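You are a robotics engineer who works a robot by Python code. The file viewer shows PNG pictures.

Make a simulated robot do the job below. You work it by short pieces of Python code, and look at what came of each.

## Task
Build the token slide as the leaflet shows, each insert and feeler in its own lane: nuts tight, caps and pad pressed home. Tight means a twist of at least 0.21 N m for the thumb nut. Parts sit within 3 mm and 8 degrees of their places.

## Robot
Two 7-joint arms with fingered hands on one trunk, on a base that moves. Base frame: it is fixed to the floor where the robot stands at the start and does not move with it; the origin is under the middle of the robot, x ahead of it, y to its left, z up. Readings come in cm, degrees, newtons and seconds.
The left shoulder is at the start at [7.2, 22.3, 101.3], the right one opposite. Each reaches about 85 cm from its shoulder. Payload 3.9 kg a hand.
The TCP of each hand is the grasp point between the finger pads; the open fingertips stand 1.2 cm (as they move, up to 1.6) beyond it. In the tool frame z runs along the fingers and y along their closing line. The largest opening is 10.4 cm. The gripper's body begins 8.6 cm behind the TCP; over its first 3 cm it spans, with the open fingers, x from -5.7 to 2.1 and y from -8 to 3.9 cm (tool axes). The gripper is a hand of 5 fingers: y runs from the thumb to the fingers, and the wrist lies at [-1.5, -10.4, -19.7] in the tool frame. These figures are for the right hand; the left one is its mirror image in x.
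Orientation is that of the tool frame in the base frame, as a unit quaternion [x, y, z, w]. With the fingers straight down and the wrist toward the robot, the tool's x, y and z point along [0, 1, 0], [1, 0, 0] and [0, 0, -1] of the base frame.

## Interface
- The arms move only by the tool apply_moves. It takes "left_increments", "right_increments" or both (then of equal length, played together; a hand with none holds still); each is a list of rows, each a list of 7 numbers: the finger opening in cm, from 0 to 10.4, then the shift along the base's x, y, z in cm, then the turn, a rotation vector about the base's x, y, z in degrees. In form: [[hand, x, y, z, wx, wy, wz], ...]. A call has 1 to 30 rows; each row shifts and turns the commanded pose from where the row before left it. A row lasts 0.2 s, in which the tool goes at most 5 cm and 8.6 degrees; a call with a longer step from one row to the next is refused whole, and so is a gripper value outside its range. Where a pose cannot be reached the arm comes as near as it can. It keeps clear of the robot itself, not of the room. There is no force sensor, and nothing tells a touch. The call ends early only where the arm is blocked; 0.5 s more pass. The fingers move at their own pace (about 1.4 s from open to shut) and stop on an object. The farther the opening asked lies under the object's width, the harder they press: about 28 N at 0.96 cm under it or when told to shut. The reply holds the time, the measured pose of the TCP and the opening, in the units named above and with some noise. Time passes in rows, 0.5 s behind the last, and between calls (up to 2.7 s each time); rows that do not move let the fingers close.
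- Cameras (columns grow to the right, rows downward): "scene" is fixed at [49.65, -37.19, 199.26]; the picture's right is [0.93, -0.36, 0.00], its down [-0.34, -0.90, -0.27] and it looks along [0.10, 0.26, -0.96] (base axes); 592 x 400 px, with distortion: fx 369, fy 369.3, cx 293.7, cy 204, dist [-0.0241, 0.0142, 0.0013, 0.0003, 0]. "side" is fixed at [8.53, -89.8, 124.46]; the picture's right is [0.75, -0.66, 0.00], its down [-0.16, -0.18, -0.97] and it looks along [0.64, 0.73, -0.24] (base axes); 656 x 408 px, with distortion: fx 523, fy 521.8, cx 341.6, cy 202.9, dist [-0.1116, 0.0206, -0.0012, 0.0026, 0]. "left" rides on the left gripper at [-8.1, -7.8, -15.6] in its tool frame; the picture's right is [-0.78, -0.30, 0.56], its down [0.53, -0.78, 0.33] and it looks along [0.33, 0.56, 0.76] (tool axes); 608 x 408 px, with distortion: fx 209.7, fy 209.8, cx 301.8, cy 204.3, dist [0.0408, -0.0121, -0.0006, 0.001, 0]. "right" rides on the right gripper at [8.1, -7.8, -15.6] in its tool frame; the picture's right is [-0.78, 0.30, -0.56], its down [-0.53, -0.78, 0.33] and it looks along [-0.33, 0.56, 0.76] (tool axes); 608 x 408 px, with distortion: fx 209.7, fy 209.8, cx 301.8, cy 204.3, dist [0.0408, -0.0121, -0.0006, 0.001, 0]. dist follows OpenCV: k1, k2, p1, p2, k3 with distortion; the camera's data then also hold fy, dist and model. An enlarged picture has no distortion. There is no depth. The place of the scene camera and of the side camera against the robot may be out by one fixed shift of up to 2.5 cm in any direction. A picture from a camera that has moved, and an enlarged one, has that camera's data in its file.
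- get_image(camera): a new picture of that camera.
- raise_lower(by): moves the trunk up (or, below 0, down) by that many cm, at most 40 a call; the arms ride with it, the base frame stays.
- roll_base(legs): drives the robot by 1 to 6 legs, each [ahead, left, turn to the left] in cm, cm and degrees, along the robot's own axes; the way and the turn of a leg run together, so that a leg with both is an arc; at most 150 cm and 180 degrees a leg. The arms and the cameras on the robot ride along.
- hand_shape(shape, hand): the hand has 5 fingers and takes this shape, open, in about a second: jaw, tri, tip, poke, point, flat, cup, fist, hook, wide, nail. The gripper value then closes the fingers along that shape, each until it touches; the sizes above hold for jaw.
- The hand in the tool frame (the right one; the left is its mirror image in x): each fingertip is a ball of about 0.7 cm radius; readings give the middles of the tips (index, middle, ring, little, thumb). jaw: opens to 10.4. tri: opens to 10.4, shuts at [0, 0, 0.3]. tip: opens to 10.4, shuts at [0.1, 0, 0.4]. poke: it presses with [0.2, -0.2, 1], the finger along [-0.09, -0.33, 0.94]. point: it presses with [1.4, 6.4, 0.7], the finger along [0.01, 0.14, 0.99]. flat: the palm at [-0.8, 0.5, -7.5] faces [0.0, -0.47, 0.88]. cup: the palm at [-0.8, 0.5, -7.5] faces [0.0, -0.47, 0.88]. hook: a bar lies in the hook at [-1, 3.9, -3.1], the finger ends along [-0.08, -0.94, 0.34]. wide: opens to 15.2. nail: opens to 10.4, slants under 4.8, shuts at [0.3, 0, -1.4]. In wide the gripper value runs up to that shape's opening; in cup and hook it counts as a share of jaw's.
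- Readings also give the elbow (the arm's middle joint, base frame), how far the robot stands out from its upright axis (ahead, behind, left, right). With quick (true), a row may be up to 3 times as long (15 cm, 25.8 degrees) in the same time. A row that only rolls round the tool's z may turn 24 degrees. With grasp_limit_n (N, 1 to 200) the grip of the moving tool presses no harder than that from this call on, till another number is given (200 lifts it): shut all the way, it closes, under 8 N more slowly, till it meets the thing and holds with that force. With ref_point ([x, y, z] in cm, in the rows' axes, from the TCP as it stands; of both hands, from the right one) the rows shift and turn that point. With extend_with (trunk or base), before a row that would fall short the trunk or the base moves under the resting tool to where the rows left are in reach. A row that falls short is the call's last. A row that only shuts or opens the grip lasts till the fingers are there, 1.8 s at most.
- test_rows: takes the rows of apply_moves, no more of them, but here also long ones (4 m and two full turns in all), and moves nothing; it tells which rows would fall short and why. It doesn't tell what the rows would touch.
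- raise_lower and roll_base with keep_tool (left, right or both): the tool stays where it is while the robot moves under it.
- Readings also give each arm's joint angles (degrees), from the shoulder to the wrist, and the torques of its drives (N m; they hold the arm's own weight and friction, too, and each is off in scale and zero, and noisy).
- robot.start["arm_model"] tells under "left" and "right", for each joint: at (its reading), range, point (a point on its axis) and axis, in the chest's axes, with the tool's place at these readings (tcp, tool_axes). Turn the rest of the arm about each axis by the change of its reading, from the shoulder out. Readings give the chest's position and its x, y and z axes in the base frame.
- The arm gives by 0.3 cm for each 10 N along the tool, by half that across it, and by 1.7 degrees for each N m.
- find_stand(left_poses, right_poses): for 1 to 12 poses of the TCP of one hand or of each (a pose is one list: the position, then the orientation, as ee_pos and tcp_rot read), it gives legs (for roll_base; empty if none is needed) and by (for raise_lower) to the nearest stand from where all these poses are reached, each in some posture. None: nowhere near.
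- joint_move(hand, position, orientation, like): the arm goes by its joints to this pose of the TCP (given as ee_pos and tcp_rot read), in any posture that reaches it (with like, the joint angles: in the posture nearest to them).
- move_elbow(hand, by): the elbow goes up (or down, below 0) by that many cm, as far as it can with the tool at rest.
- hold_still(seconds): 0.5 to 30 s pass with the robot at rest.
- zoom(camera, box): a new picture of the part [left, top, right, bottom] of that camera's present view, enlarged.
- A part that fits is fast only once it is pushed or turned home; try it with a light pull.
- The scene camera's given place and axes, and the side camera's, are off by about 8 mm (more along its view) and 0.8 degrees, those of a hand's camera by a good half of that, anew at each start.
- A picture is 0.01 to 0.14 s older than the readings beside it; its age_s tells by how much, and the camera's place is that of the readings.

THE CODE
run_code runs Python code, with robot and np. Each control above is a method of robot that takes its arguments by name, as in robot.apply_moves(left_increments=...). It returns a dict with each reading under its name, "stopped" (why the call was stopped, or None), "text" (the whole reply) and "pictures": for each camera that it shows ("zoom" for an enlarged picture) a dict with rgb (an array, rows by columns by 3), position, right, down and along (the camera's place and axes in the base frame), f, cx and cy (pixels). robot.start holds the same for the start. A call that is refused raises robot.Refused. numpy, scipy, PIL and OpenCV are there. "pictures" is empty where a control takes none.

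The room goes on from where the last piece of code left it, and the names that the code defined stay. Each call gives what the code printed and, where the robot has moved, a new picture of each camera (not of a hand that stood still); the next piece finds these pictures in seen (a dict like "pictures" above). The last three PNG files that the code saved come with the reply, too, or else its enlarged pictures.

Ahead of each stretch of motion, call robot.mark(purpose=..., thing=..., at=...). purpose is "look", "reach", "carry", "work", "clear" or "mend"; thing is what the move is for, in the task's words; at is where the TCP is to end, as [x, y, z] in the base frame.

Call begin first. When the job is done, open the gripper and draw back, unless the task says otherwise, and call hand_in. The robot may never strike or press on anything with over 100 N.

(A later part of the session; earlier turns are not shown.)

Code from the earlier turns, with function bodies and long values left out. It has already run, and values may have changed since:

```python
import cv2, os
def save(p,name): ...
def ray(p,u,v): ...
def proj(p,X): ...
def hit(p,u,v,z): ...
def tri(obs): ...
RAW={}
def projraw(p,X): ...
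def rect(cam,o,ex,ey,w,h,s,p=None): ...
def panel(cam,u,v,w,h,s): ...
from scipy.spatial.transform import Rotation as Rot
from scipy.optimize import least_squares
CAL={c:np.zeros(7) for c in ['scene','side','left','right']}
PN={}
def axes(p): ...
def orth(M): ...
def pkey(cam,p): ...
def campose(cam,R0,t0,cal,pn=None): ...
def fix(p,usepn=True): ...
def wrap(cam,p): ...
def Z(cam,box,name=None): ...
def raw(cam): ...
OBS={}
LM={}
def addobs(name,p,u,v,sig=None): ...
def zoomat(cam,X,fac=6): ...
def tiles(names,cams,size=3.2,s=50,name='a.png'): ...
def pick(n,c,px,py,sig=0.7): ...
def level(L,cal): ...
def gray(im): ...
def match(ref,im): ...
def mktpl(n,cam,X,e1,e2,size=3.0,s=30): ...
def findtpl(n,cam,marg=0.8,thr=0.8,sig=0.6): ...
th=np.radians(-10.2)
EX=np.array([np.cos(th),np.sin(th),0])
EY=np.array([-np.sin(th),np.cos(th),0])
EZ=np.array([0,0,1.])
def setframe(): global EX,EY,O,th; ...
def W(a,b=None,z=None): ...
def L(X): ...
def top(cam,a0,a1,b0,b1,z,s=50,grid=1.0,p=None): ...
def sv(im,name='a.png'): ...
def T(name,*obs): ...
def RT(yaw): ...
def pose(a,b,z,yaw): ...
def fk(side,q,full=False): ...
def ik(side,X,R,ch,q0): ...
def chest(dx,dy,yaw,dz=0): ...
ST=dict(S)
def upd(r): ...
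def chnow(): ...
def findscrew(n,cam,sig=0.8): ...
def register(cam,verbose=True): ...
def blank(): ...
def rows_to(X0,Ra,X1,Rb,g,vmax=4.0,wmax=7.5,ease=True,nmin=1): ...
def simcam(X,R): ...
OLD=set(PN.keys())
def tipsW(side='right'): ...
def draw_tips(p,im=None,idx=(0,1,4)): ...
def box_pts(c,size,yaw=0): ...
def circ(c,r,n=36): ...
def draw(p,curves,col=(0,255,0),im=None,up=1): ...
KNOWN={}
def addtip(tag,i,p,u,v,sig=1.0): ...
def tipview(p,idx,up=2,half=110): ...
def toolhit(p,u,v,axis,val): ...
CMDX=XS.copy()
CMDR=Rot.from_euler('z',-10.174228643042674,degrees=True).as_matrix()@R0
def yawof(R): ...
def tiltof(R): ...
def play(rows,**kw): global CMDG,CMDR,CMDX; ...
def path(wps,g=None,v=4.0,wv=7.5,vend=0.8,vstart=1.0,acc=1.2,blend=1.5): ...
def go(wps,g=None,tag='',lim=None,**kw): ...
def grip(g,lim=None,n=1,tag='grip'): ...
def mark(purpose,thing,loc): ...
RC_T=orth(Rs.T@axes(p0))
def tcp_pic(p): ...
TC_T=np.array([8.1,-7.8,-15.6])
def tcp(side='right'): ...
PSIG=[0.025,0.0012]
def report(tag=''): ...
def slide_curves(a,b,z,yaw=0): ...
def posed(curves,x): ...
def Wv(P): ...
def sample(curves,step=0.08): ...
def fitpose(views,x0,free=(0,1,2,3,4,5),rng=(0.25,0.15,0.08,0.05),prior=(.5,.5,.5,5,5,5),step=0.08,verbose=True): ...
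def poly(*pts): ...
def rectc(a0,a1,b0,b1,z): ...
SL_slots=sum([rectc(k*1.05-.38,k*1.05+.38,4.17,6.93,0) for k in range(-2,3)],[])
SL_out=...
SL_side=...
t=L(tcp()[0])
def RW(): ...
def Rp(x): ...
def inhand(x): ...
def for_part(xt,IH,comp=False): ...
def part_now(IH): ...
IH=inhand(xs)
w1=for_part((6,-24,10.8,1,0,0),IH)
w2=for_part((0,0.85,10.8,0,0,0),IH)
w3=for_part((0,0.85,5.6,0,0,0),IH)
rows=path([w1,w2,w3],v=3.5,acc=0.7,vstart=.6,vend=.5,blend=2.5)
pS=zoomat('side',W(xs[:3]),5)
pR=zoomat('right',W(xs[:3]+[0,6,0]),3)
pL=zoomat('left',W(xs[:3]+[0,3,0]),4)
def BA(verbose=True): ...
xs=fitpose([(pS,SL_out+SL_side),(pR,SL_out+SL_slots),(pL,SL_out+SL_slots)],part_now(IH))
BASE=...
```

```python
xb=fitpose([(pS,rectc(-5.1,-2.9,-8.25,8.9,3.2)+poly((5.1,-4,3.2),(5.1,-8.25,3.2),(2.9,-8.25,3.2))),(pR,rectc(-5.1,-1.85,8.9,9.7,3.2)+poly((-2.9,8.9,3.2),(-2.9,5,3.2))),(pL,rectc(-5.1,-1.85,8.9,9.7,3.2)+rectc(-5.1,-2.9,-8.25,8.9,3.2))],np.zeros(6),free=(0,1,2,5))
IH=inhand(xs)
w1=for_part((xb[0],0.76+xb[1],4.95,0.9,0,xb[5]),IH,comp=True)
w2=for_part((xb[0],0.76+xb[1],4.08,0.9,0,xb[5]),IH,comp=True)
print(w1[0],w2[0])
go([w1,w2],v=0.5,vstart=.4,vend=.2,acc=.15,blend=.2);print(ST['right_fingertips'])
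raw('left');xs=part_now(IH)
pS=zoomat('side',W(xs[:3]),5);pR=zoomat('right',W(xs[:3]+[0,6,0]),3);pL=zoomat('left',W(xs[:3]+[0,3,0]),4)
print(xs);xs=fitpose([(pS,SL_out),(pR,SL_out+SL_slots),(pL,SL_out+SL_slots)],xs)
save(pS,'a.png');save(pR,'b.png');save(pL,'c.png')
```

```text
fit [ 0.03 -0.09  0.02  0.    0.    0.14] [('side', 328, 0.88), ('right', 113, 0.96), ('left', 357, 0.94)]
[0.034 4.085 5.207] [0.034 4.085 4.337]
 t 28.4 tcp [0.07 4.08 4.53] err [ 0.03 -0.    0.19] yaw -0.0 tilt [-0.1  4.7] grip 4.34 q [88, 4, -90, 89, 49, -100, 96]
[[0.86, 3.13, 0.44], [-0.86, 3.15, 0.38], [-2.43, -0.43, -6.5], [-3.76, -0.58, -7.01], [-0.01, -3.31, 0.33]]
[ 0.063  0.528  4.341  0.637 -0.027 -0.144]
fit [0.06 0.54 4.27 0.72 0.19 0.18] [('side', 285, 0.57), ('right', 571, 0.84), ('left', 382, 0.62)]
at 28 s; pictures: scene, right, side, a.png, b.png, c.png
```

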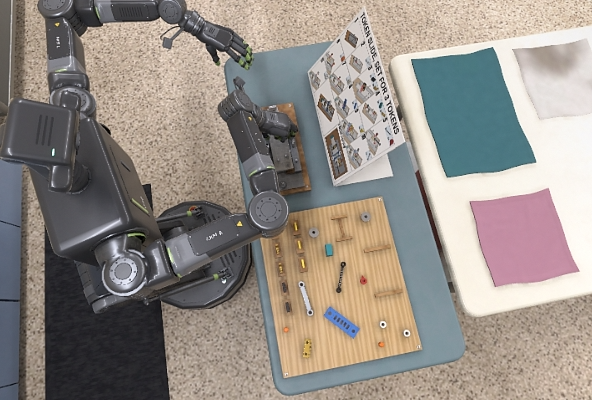

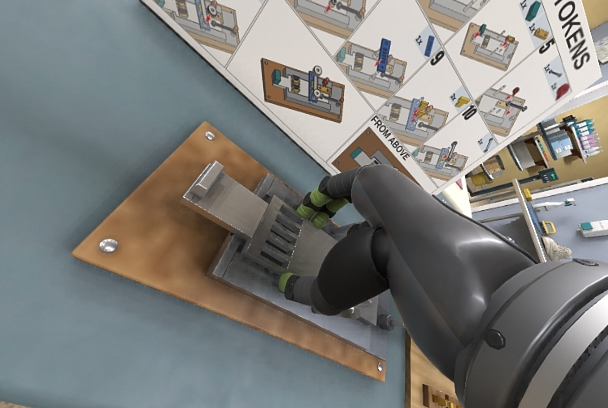

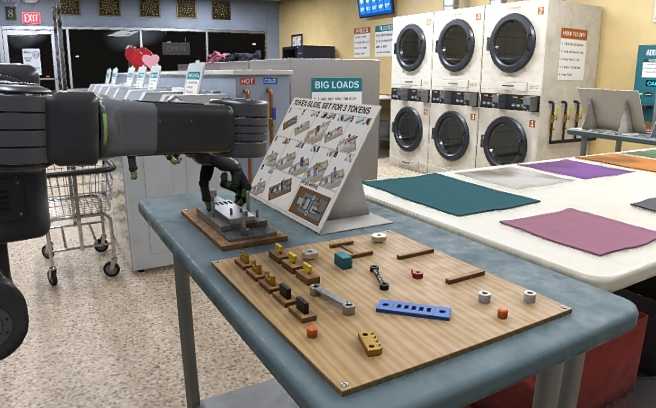

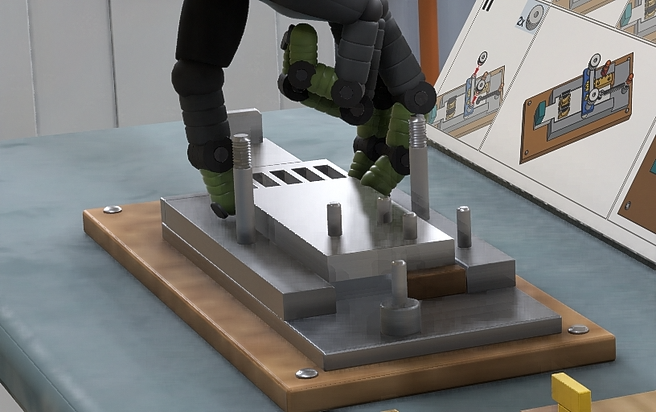

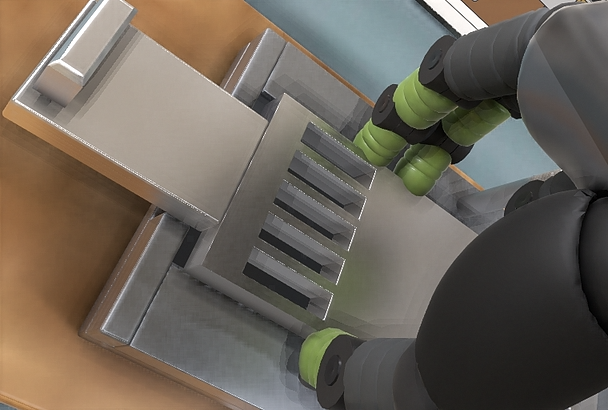

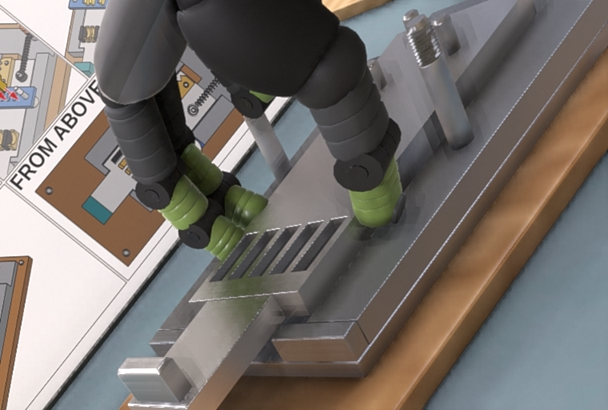

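```python
raw('scene');raw('side')
def crop(cam,loc,size=4.0,out=500,curves=None,fac=6):
    X=W(loc);p=zoomat(cam,X,fac)
    if p is None: return np.zeros((out,out,3),'uint8')
    q=proj(p,X);h=size/2*p['f']/((X-p['position'])@p['along']);k=out/2/h
    M=np.array([[k,0,out/2-k*q[0]],[0,k,out/2-k*q[1]]])
    im=cv2.warpAffine(np.asarray(p['rgb']).astype('uint8'),M,(out,out),flags=cv2.INTER_CUBIC)
    p2=dict(p);p2['rgb']=im;p2['f']=p['f']*k;p2['cx']=p['cx']*k+M[0,2];p2['cy']=p['cy']*k+M[1,2];p2['nom']=dict(p['nom'],f=p['nom']['f']*k)
    CR[cam]=p2
    return draw(p2,curves) if curves else im
CR={}
sv(np.hstack([crop('scene',(0,-7.3,3.2),9,600),crop('side',(0,-7.3,3.2),9,600)]),'a.png')
print(ST['right_joint torques'])
```

```text
[16.14, 0.2, 6.89, 0.2, -1.0, -0.01, 0.02]
at 28 s; pictures: a.png
```

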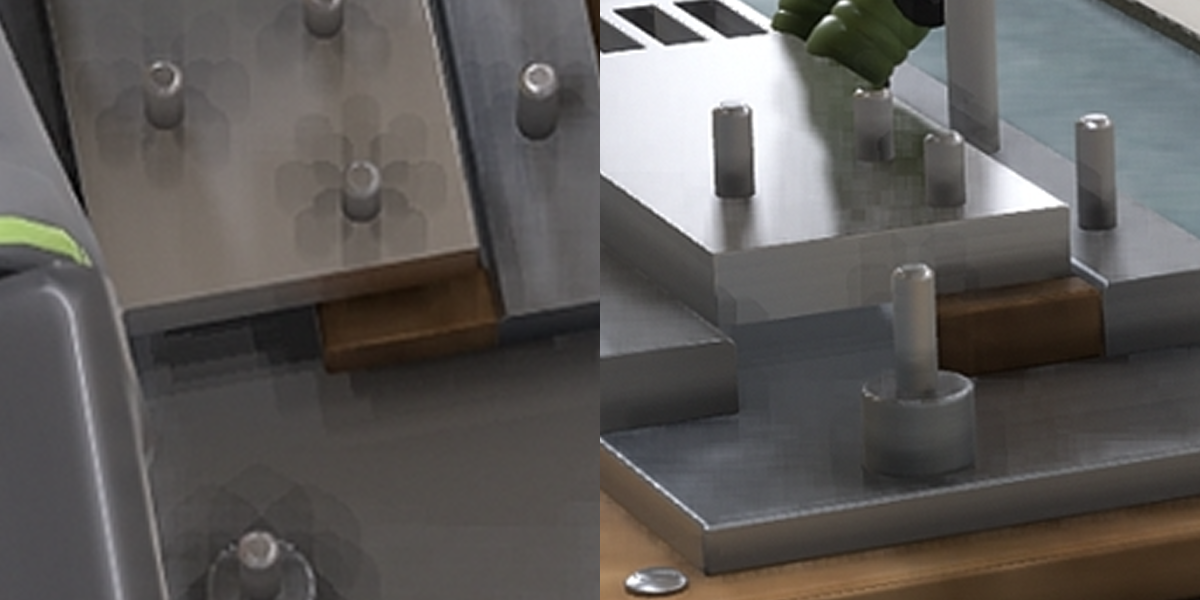

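```python
d=EY*0.17-EX*0.03
play([[3.5]+[float(x) for x in d]+[0,0,0],[3.5,0,0,-0.15,0,0,0]]);report()
raw('left');xs=part_now(IH)
pS=zoomat('side',W(xs[:3]),5);pR=zoomat('right',W(xs[:3]+[0,6,0]),3);pL=zoomat('left',W(xs[:3]+[0,3,0]),4)
print(xs);xs=fitpose([(pS,SL_out),(pR,SL_out+SL_slots),(pL,SL_out+SL_slots)],xs)
sv(np.hstack([crop('scene',(0,-7.3,3.2),9,500),crop('side',(0,-7.3,3.2),9,500),crop('right',(-2.5,8.8,3.2),4,500)]),'a.png')
```

```text
t 29.0 tcp [0.02 4.15 4.59] err [ 0.02 -0.11  0.4 ] yaw -0.1 tilt [-0.3  4.7] grip 4.36 q [88, 4, -90, 89, 49, -100, 96]
[ 0.013  0.592  4.4    0.59  -0.231 -0.217]
fit [-0.03  0.61  4.35 -0.08 -0.26 -0.41] [('side', 427, 0.54), ('right', 559, 0.78), ('left', 344, 0.56)]
at 29 s; pictures: scene, side, a.png
```

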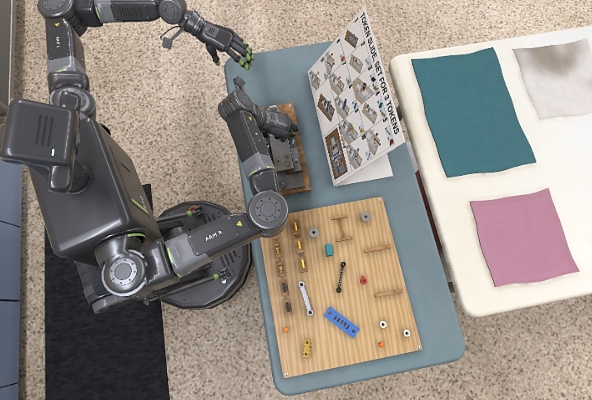

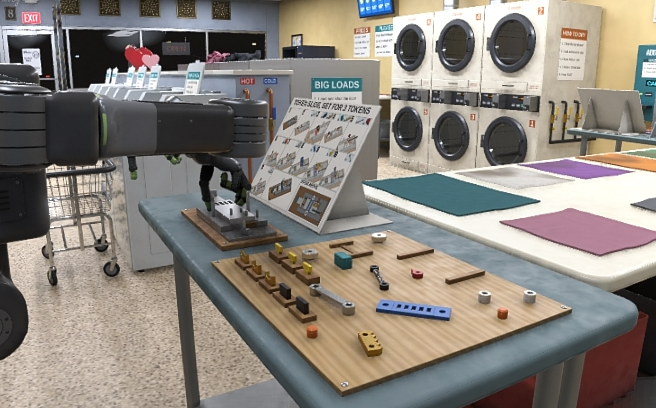

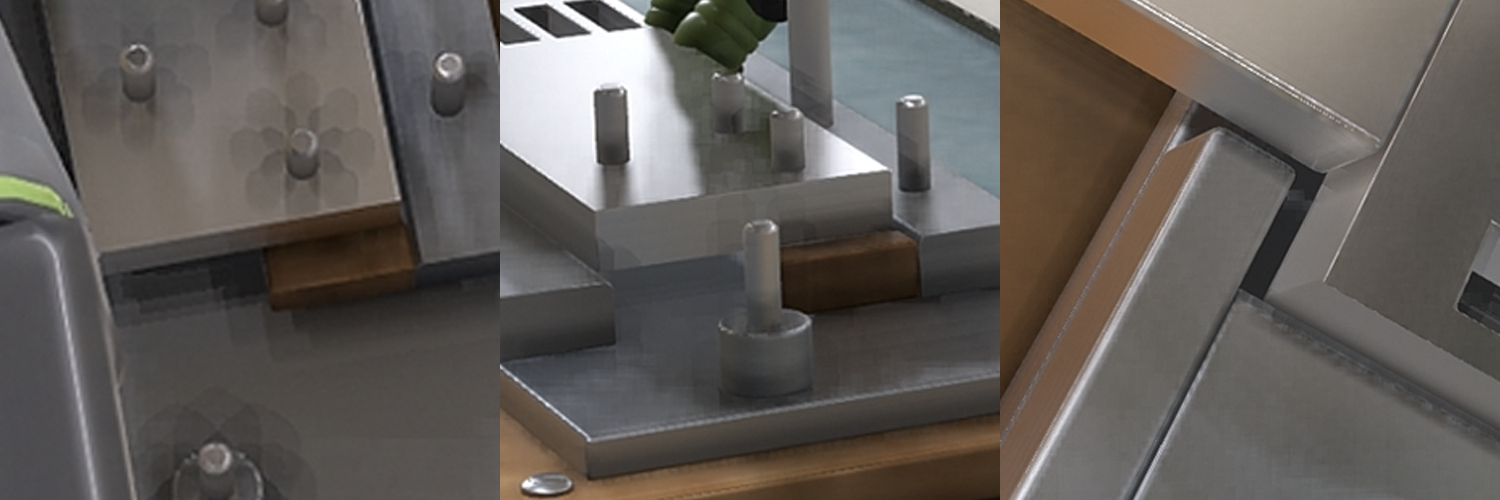

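```python
d=EY*0.08+EX*0.02
play([[3.5,0,0,0.5,0,0,0],[3.5]+[float(x) for x in d]+[0,0,0],[3.5,0,0,0,0,0,0],[3.5,0,0,-0.25,0,0,0]]);report()
raw('left');xs=part_now(IH)
pS=zoomat('side',W(xs[:3]),5);pR=zoomat('right',W(xs[:3]+[0,6,0]),3);pL=zoomat('left',W(xs[:3]+[0,3,0]),4)
print(xs);xs=fitpose([(pS,SL_out),(pR,SL_out+SL_slots),(pL,SL_out+SL_slots)],xs)
sv(np.hstack([crop('scene',(0,-7.3,3.2),9,500),crop('side',(0,-7.3,3.2),9,500),crop('right',(-2.5,8.8,3.2),4,500)]),'a.png')
```

```text
t 30.1 tcp [0.21 4.43 4.48] err [0.18 0.09 0.05] yaw 0.1 tilt [-0.2  4.7] grip 4.33 q [88, 4, -90, 89, 49, -100, 96]
[ 0.211  0.87   4.295  0.607 -0.077 -0.043]
fit [ 0.19  0.88  4.18  0.93 -0.13  0.04] [('side', 322, 0.85), ('right', 558, 0.82), ('left', 364, 0.43)]
at 30 s; pictures: scene, side, a.png
```

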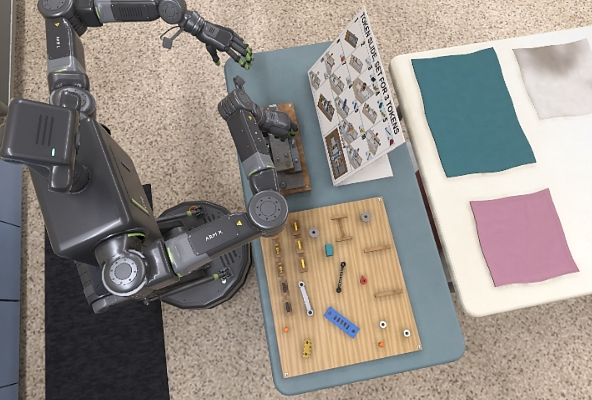

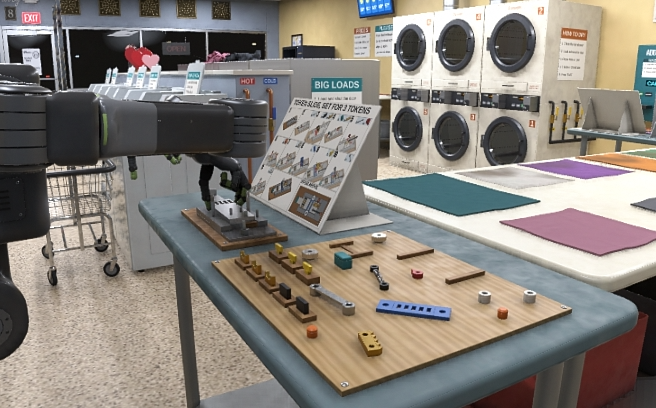

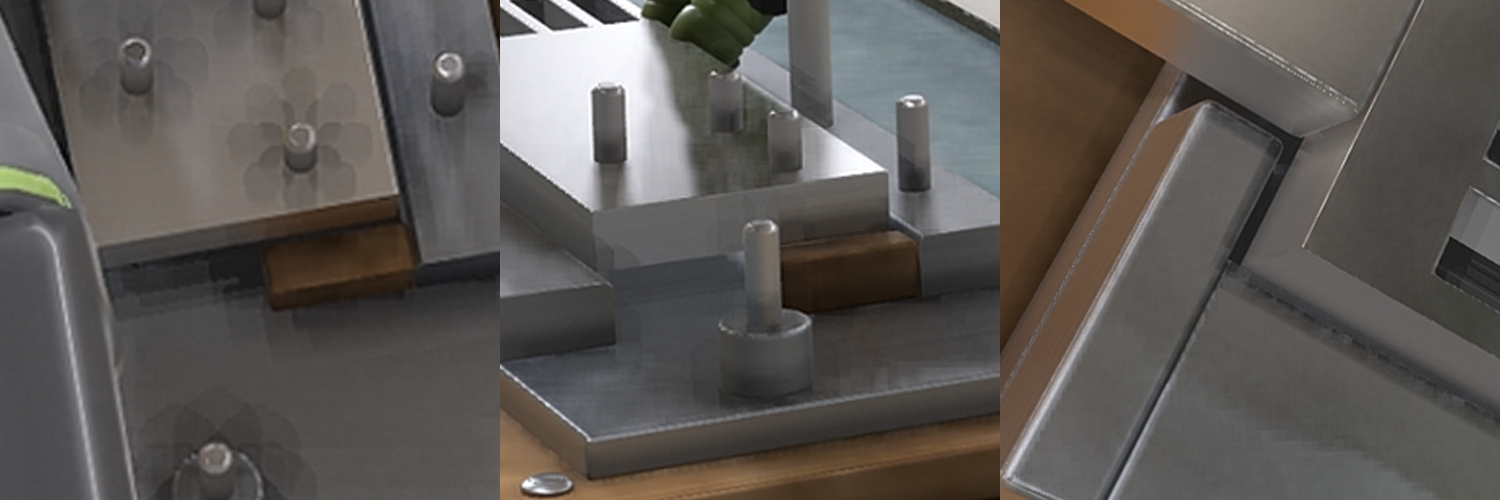

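```python
play([[3.5,0,0,-0.15,0,0,0],[4.8,0,0,0,0,0,0],[5.4,0,0,0,0,0,0],[6.2,0,0,0,0,0,0]]);report('released')
sv(np.hstack([crop('scene',(0,-7.3,3.2),9,500),crop('side',(0,-2,3.2),14,500),crop('right',(0,7,3.2),10,500)]),'a.png')
```

```text
released t 31.7 tcp [-0.02  4.38  4.5 ] err [-0.05  0.04  0.21] yaw 0.1 tilt [-0.1  4.7] grip 6.41 q [88, 4, -90, 89, 49, -100, 96]
at 32 s; pictures: scene, right, side, a.png
```

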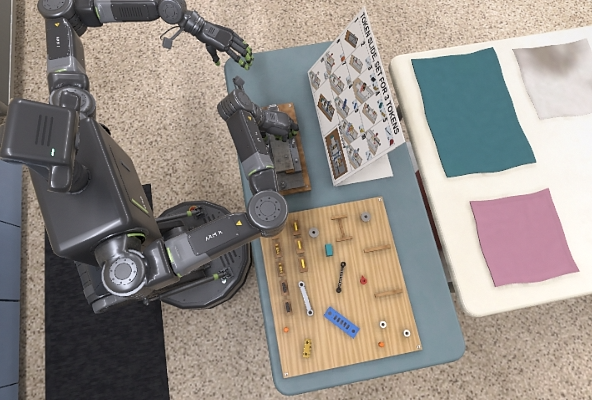

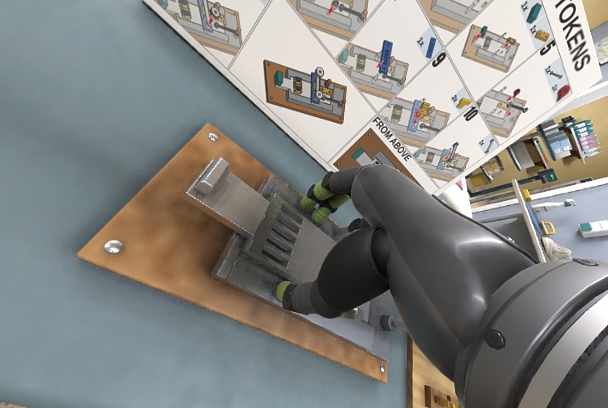

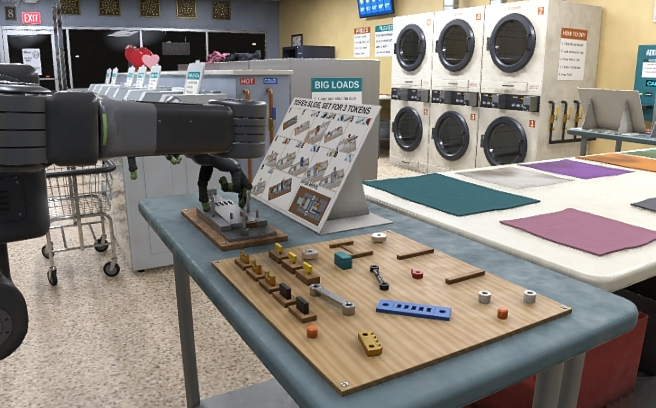

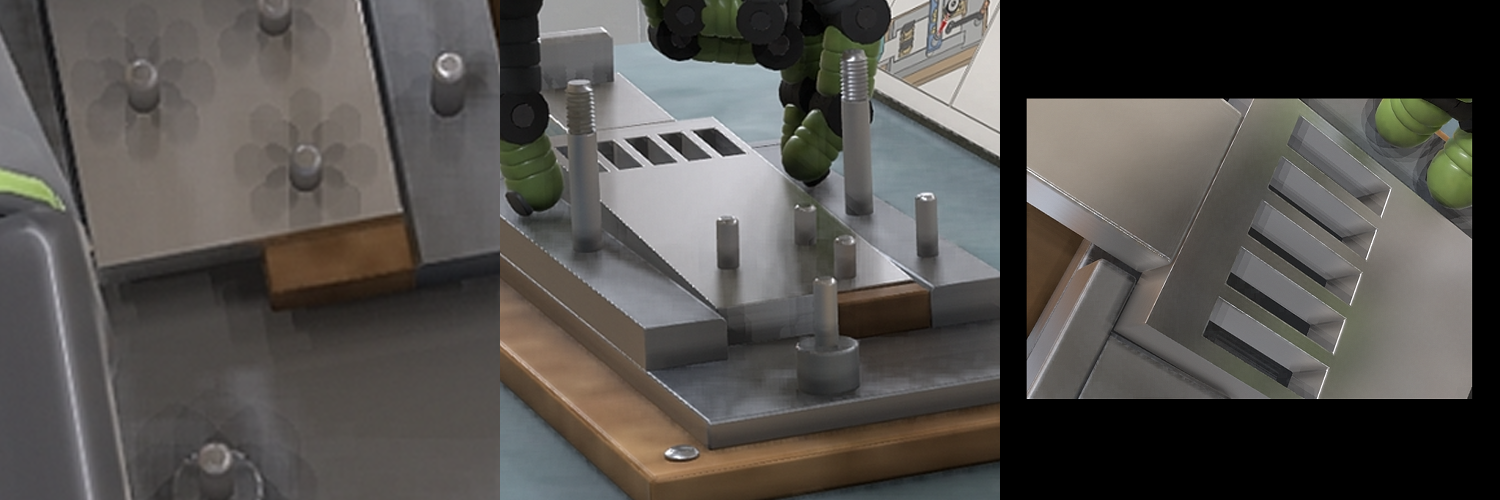

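```python
raw('left')
sv(np.hstack([crop('left',(0,9,3.2),9,700),crop('right',(-2.3,8.8,3.2),4,700)]),'a.png')
pS=zoomat('side',W(0,0,3),6);pR=zoomat('right',W(0,7,3.5),3);pL=zoomat('left',W(0,5,3.5),4)
xs=fitpose([(pS,SL_out),(pR,SL_out+SL_slots),(pL,SL_out+SL_slots)],[0,.8,3.8,4.3,0,0])
xb=fitpose([(pR,rectc(-5.1,-1.85,8.9,9.7,3.2)+poly((-2.9,8.9,3.2),(-2.9,5,3.2))+poly((3,9.7,3.2),(5.1,9.7,3.2),(5.1,7,3.2))),(pL,rectc(-5.1,-1.85,8.9,9.7,3.2)+rectc(-5.1,-2.9,-8.25,8.9,3.2))],np.zeros(6),free=(0,1,2,5))
sv(top('right',-6,6,4,14,3.2,80,p=pR),'b.png')
sv(crop('right',(2.3,8.8,3.2),4,600),'c.png')
```

```text
fit [ 0.31  0.64  3.47  4.54 -0.5   0.42] [('side', 379, 0.86), ('right', 507, 0.71), ('left', 749, 0.85)]
fit [ 0.22 -0.2  -0.29  0.    0.   -0.01] [('right', 111, 0.84), ('left', 334, 0.97)]
at 32 s; pictures: a.png, b.png, c.png
```

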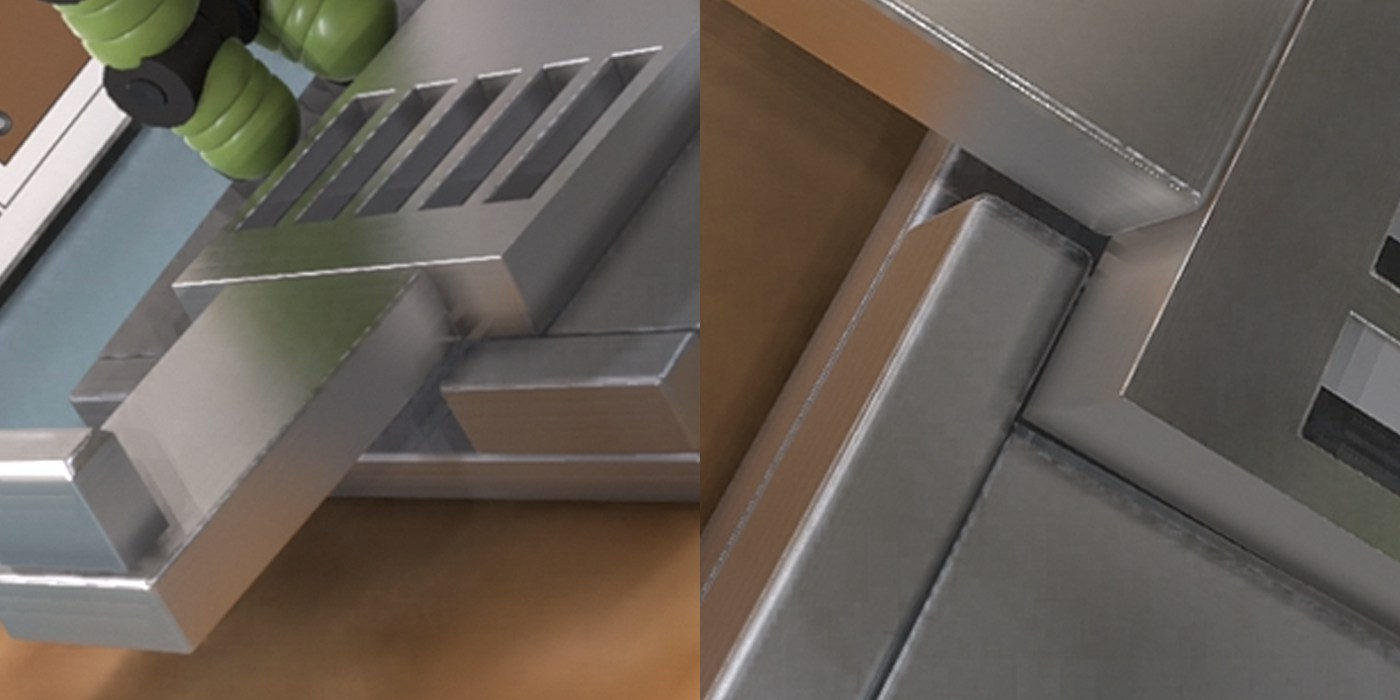

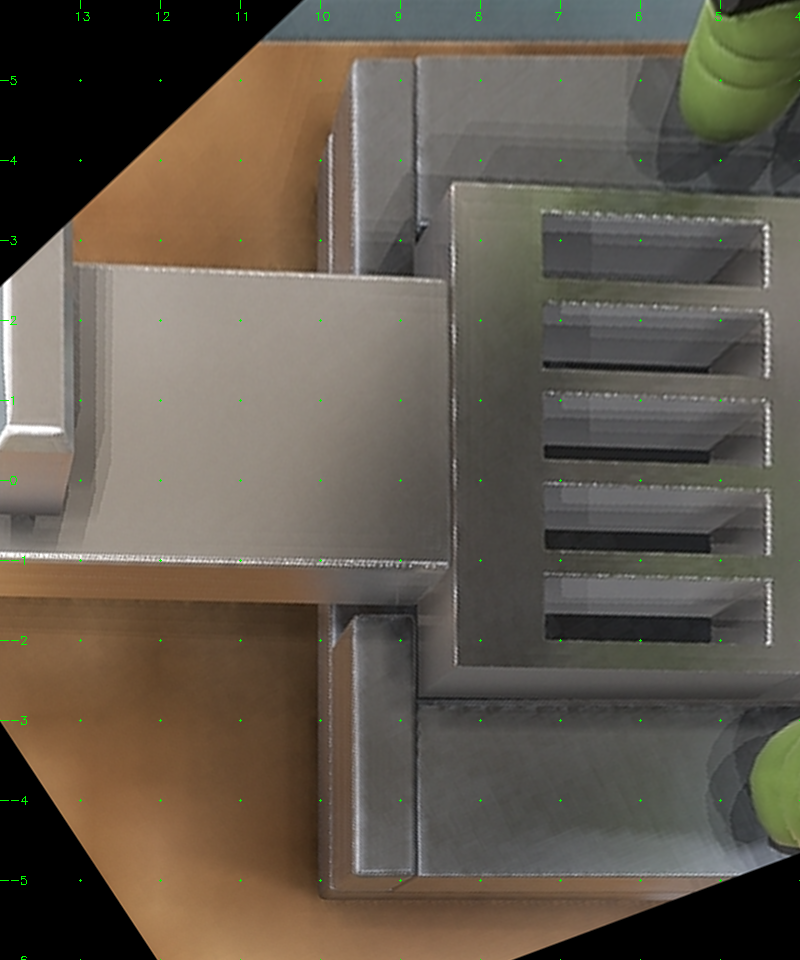

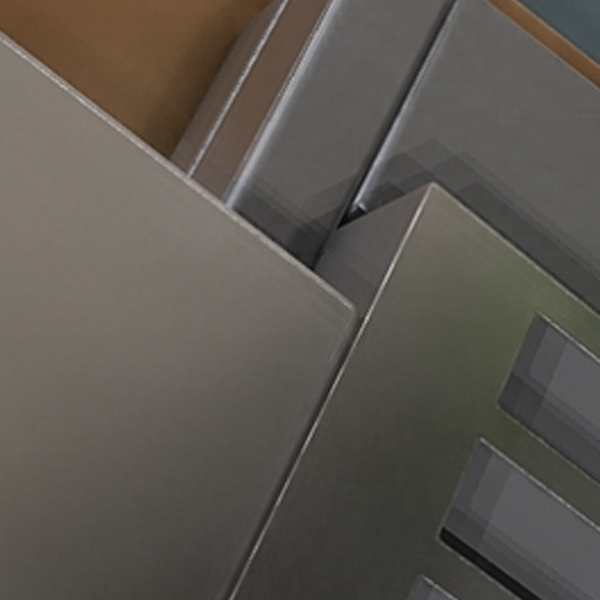

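```python
mark('mend','slide',L(CMDX)+[0,-.15,.1])
d=-EY*0.08-EX*0.02
play([[6.0,0,0,0.1,0,0,0],[4.6,0,0,0,0,0,0]]+[[4.6]+[float(x) for x in d]+[0,0,-0.1]]*2+[[4.6,0,0,0,0,0,0],[5.4,0,0,0,0,0,0],[6.2,0,0,0,0,0,0]],grasp_limit_n=10);report('released')
sv(np.hstack([crop('scene',(0,-7.3,3.2),9,500),crop('side',(0,-2,3.2),14,500),crop('right',(0,7,3.2),10,500,fac=3)]),'a.png')
```

```text
released t 33.9 tcp [-0.12  4.4   4.58] err [-0.11  0.23  0.19] yaw 0.0 tilt [-0.2  4.7] grip 6.19 q [88, 4, -90, 89, 49, -100, 96]
at 34 s; pictures: scene, side, a.png
```

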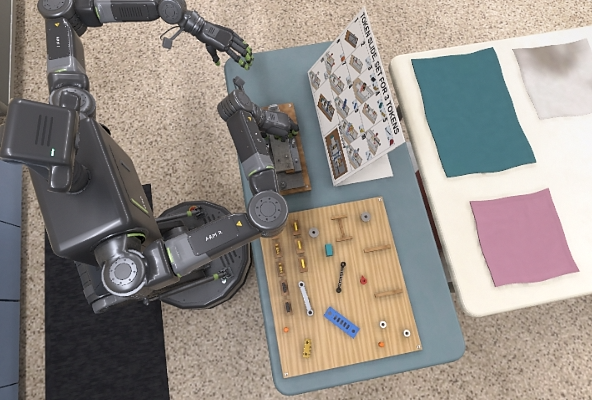

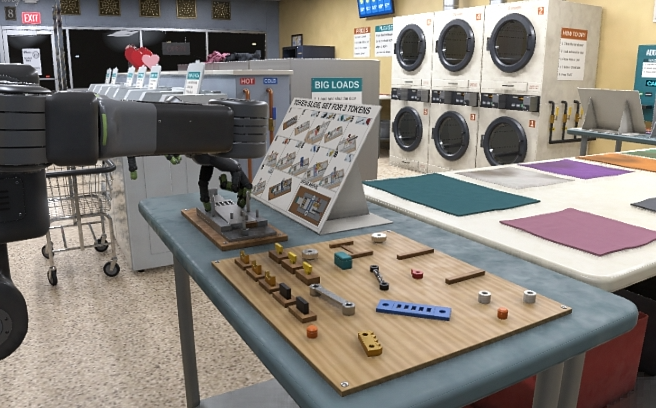

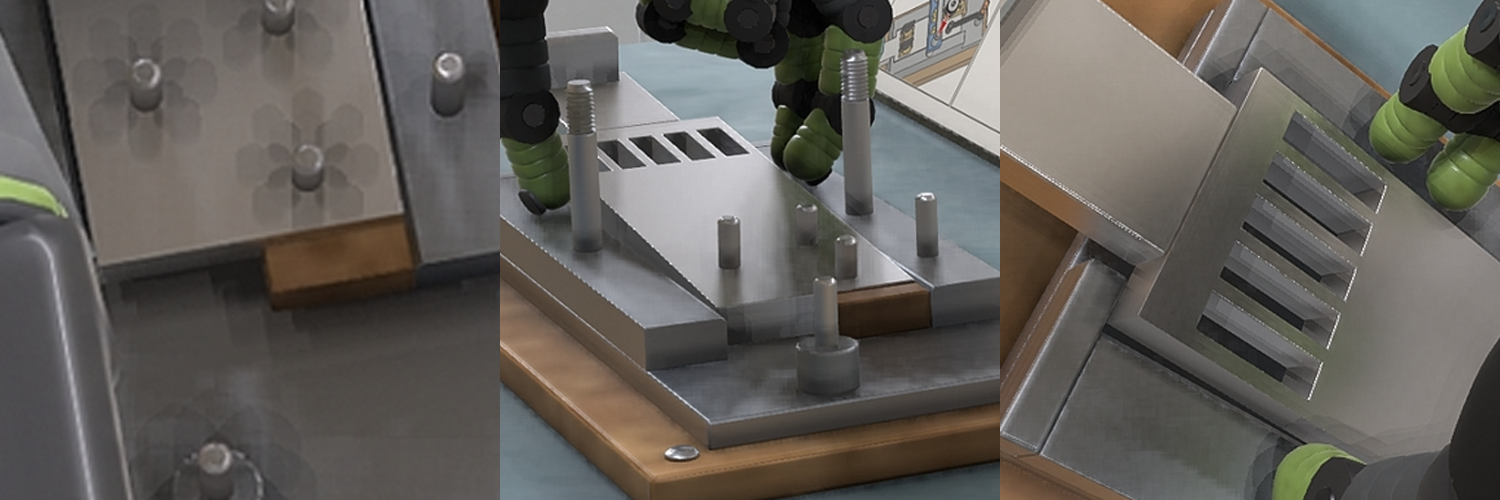

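```python
PSIG=[0.1,0.002]
def resect(cam,keep=False,verbose=False):
    p=raw(cam);key=p['key']
    for it in range(1):
        out=register(cam,verbose=False)
        obs=[o for o in OBS.values() if o['key']==key and o['name'] not in KNOWN]
        if len(obs)<1: print('resect: no landmarks',cam);return None
        Xs=np.array([LM[o['name']] for o in obs]);xy=np.array([[o['x'],o['y']] for o in obs]);sg=np.array([max(o['s'],0.012/np.linalg.norm(LM[o['name']]-o['t'])) for o in obs])
        def res(pn):
            R,t=campose(cam,p['nom']['R'],p['nom']['t'],CAL[cam],pn);Xc=(Xs-t)@R
            r=(Xc[:,:2]/Xc[:,2:]*(1+CAL[cam][6])-xy)/sg[:,None];r=r/np.sqrt(np.sqrt(1+(r**2).sum(1,keepdims=True)/4))
            return np.r_[r.ravel(),pn/np.array([PSIG[0]]*3+[PSIG[1]]*3)]
        s=least_squares(res,np.zeros(6),x_scale=[.1]*3+[.002]*3);PN[key]=s.x;fix(p)
    if verbose: print('resect',cam,len(obs),list(out)[:30],'pn',s.x[:3].round(2),np.degrees(s.x[3:]).round(2),'rms %.2f'%np.sqrt(np.mean(s.fun[:-6]**2)))
    if not keep:
        for k in [k for k in OBS if k[1]==key]: del OBS[k]
    return len(obs)
def tcp_pic(p):
    R=p['nom']['R']@RC_T.T;X=p['nom']['t']-R@TC_T;pn=PN.get(p['key'])
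    if pn is not None: X=X+pn[:3];R=Rot.from_rotvec(pn[3:]).as_matrix()@R
    return X,R
register('right');register('left')
for k in [k for k in OBS if k[0]=='S4' and k[1][0]=='left' and k[1][2]>30]: del OBS[k]
BA()
for k,v in PN.items():
    if k not in OLD: print(k[0],v[:3].round(3),np.degrees(v[3:]).round(2))
report()
pS=zoomat('side',W(0,0,3),6);pR=zoomat('right',W(0,7,3.5),3);pL=zoomat('left',W(0,5,3.5),4);pC=zoomat('scene',W(0,-5,3),6)
xs=fitpose([(pS,SL_out),(pR,SL_out+SL_slots),(pL,SL_out+SL_slots)],[0.1,.8,3.8,4.3,0,0])
xb=fitpose([(pR,rectc(-5.1,-1.85,8.9,9.7,3.2)+poly((-2.9,8.9,3.2),(-2.9,5,3.2))+poly((3,9.7,3.2),(5.1,9.7,3.2),(5.1,7,3.2))),(pL,rectc(-5.1,-1.85,8.9,9.7,3.2)+rectc(-5.1,-2.9,-8.25,8.9,3.2))],np.zeros(6),free=(0,1,2,5))
sv(top('right',-6,6,4,14,3.2,80,p=pR),'a.png');sv(top('scene',-4,6,-10,-3,3.15,90,p=pC),'b.png')
sv(np.hstack([crop('right',(2.3,8.8,3.2),3,600),crop('side',(2,0,6.5),9,600)]),'c.png')
```

```text
right {'S1': (0.03, 0.16, 0.59), 'S2': (0.07, 0.16, 0.6), 'S4': (0.03, 0.07, 0.62), 'L2': (-0.14, -0.07), 'L5': (-0.14, -0.06), 'L7': (-0.15, -0.06), 'L8': (-0.14, -0.06), 'L10': (-0.15, -0.06)}
left {'S1': (-0.13, 0.12, 0.59), 'S2': (-0.19, 0.1, 0.63), 'S4': (-0.18, 0.35, 0.69), 'L0': (0.02, 0.14), 'L1': (0.0, 0.17), 'L3': (0.02, 0.13), 'L4': (-0.01, 0.15), 'L7': (-0.03, 0.14), 'L8': (-0.07, 0.17), 'L10': (-0.04, 0.13)}
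scene [ 0.313  0.894 -0.361] [0.042 0.289 0.083] -0.0001
side [0.529 0.929 0.638] [ 0.025  0.063 -0.453] -0.0005
left [ 0.48   0.268 -0.183] [-0.09   0.071  0.677] -0.0001
right [-0.027 -0.138  0.283] [ 0.164 -0.314  0.295] -0.0
rms 0.2705882098694349 260 O [63.557  8.129 89.974] -10.3569763644537 posts 7.97912557336311 B3 [ 27.138 -64.34    0.946]
left [ 0.094  0.028 -0.116] [ 0.01  0.09 -0.09]
right [ 0.076  0.015 -0.061] [ 0.03  0.07 -0.01]
left [-0.112  0.068 -0.   ] [ 0.04 -0.03 -0.03]
right [-0.019 -0.088 -0.047] [ 0.   -0.03  0.05]
right [ 0.005 -0.011  0.017] [-0.03  0.01 -0.03]
left [-0.029  0.006  0.063] [-0.09 -0.01  0.04]
right [0.076 0.081 0.104] [-0.02 -0.11  0.01]
left [-0.033 -0.001  0.076] [-0.09  0.    0.03]
right [ 0.005 -0.098 -0.021] [-0.01  0.02  0.01]
 t 33.9 tcp [-0.13  4.24  4.55] err [-0.08  0.13  0.17] yaw 0.1 tilt [-0.2  4.7] grip 6.19 q [88, 4, -90, 89, 49, -100, 96]
fit [ 0.05  0.81  3.83  4.25  0.14 -0.25] [('side', 430, 0.87), ('right', 613, 0.83), ('left', 693, 0.78)]
fit [ 0.04 -0.08  0.02  0.    0.    0.11] [('right', 155, 0.97), ('left', 357, 0.93)]
at 34 s; pictures: a.png, b.png, c.png
```

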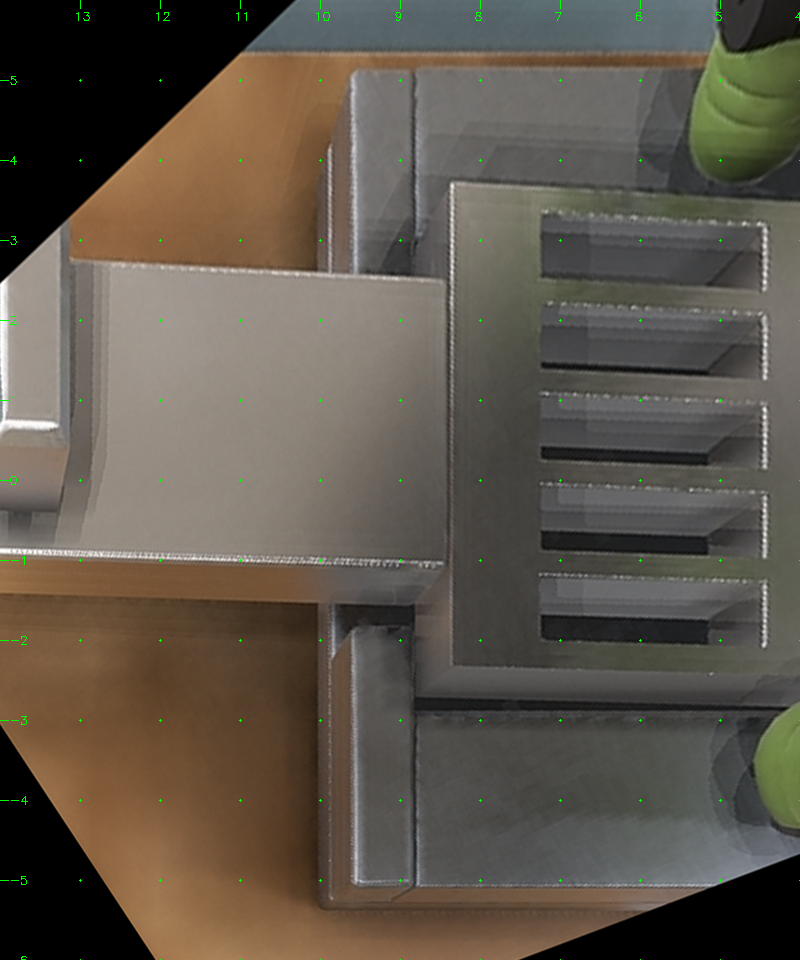

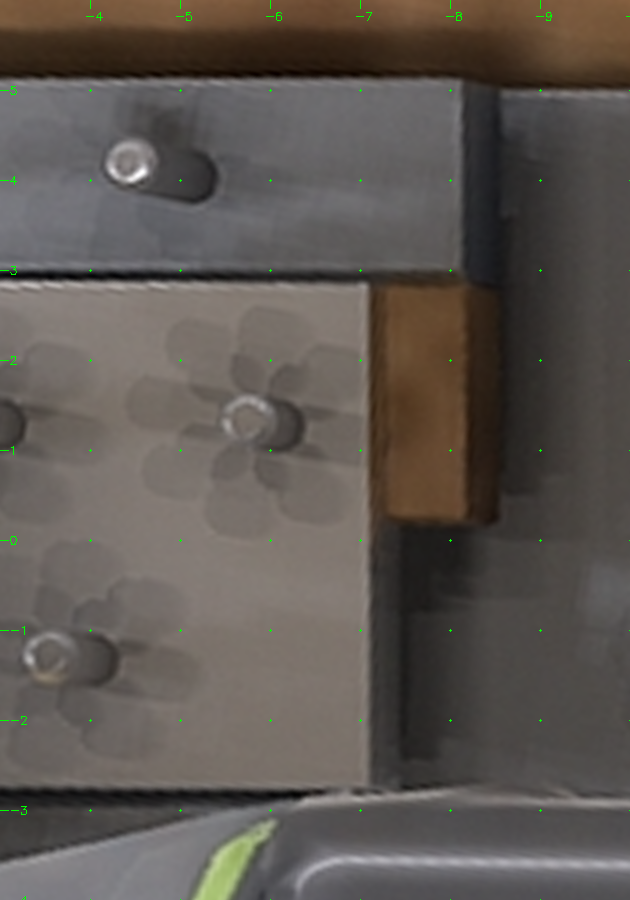

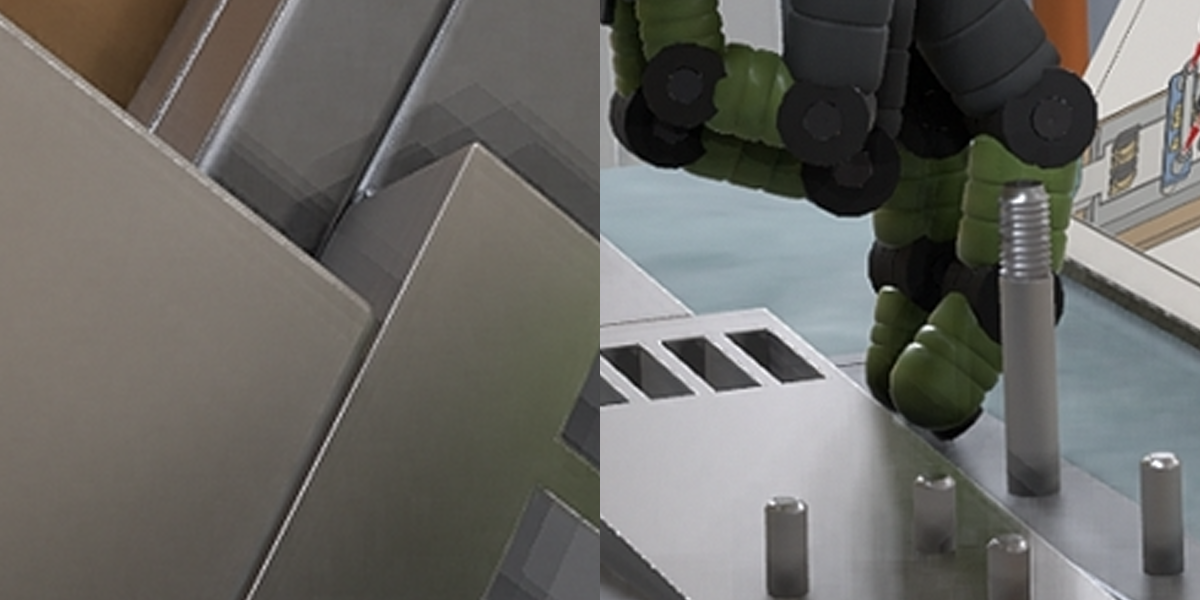

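```python
mark('mend','slide',(0,3.9,5.0))
go([((0,4.3,6.0),0,6.2)],v=1.0)
go([((0,4.3,5.8),0,2.6),((0,4.3,5.75),0,2.6)],v=.1,vstart=.1,vend=.1)
go([((0,4.3,5.08),0),((0,3.85,5.0),0)],v=.25,vstart=.25,vend=.15,blend=.1);print(ST['right_fingertips'])
sv(np.hstack([crop('side',(0,-2,3.2),14,600),crop('right',(0,7,3.2),10,600,fac=3)]),'a.png')
```

```text
t 34.8 tcp [0.01 4.48 6.16] err [0.01 0.18 0.16] yaw 0.2 tilt [-0.1  0.3] grip 6.33 q [88, 6, -88, 92, 49, -98, 98]
 t 36.5 tcp [-0.02  4.4   5.66] err [-0.02  0.1  -0.09] yaw 0.2 tilt [-0.1  0.4] grip 2.58 q [88, 6, -88, 92, 49, -98, 98]
 t 38.0 tcp [-0.13  3.99  5.38] err [-0.13  0.14  0.38] yaw 0.1 tilt [-0.2  0.2] grip 2.62 q [87, 7, -89, 92, 48, -97, 98]
[[0.92, 2.07, 0.37], [-0.87, 1.99, 0.42], [-2.51, -0.77, -5.55], [-3.56, -0.81, -6.18], [0.08, -2.14, 0.29]]
at 38 s; pictures: scene, right, side, a.png
```

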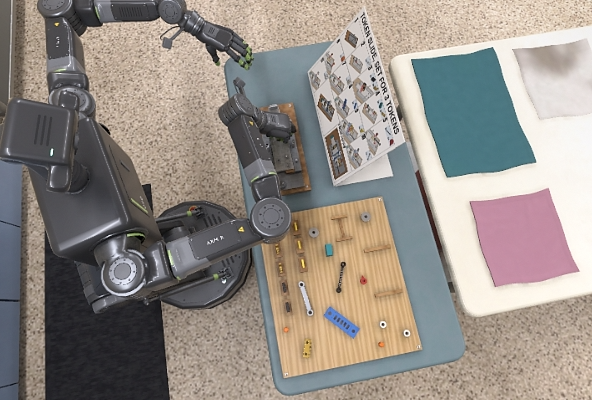

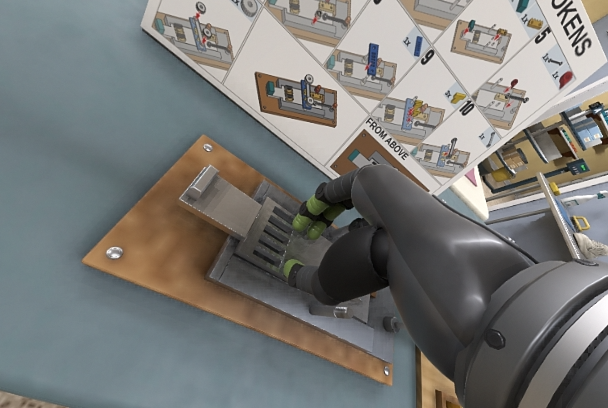

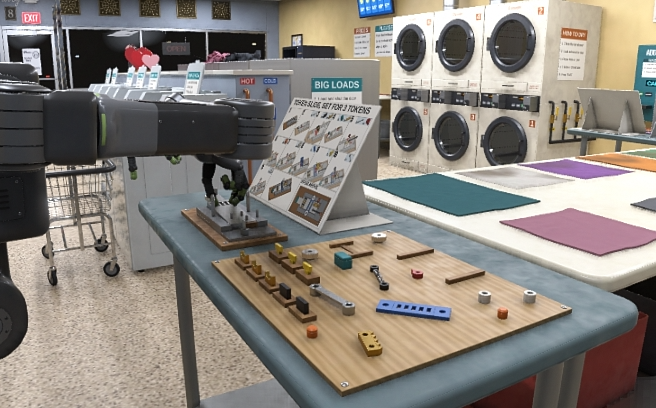

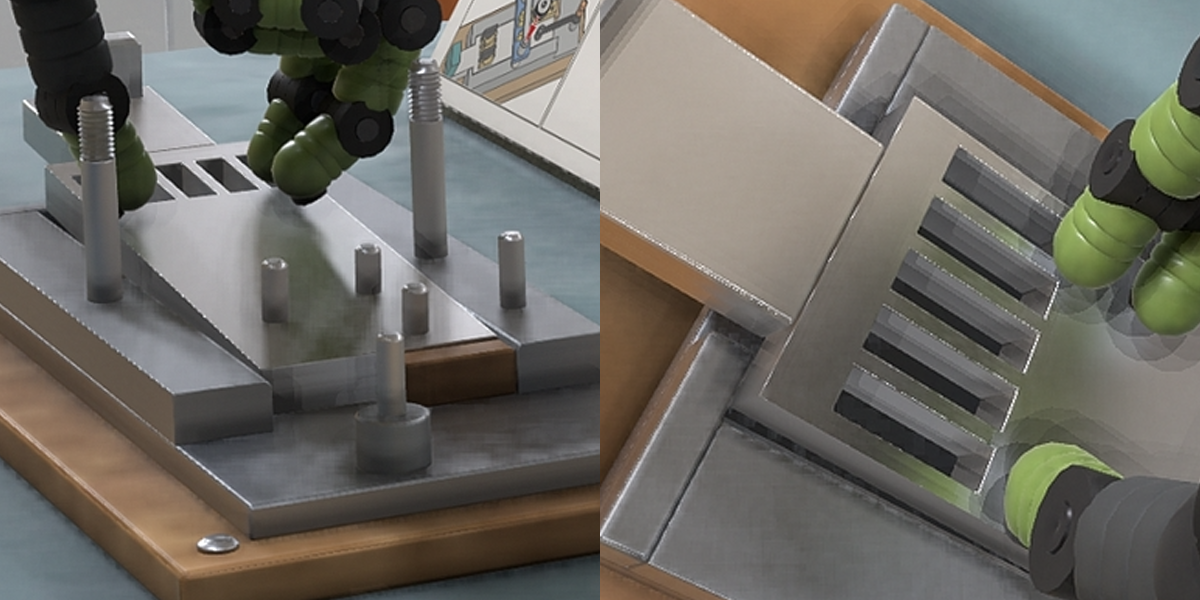

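```python
mark('mend','slide',(0.1,11.7,4.4))
rows=path([((0,4.6,6.5),0,5.0),((0.1,11.7,6.5),0,5.0),((0.1,11.7,4.4),0,5.0)],v=2.5,blend=1.0,vend=.5)
print(robot.test_rows(right_increments=rows)['text'])
play(rows);grip(2.6,lim=12)
d=-EY*0.13
play([[2.6]+[float(x) for x in d]+[0,0,0]]*2);resect('right',verbose=True);report('pushed')
sv(np.hstack([crop('scene',(0,-7.3,3.2),9,500),crop('side',(0,2,3.2),14,500),crop('right',(0,9,3.2),10,500,fac=3)]),'a.png')
```

```text
every row is in reach
right fingertips at the last pose, as now bent (base frame): [[67.9, 20.2, 94.0], [67.6, 18.4, 94.0], [64.7, 17.3, 99.9], [64.4, 16.2, 100.6], [63.7, 20.1, 94.1]]
grip t 41.2 tcp [ 0.15 11.95  4.49] err [0.05 0.25 0.09] yaw 0.2 tilt [-0.1  0.3] grip 2.94 q [87, -7, -89, 73, 48, -93, 94]
  tips [[0.74, 2.18, 0.43], [-0.76, 2.14, 0.27], [-2.46, -0.72, -6.03], [-3.59, -0.8, -6.61], [0.02, -2.15, 0.31]]
resect right 8 ['S1', 'S2', 'S4', 'L5', 'L7', 'L8', 'L9', 'L10'] pn [-0.14 -0.02  0.02] [ 0.03 -0.02  0.02] rms 0.27
pushed t 42.1 tcp [ 0.1  11.78  4.46] err [0.   0.34 0.06] yaw 0.2 tilt [-0.1  0.3] grip 3.03 q [87, -7, -89, 74, 48, -93, 95]
at 42 s; pictures: scene, right, side, a.png
```

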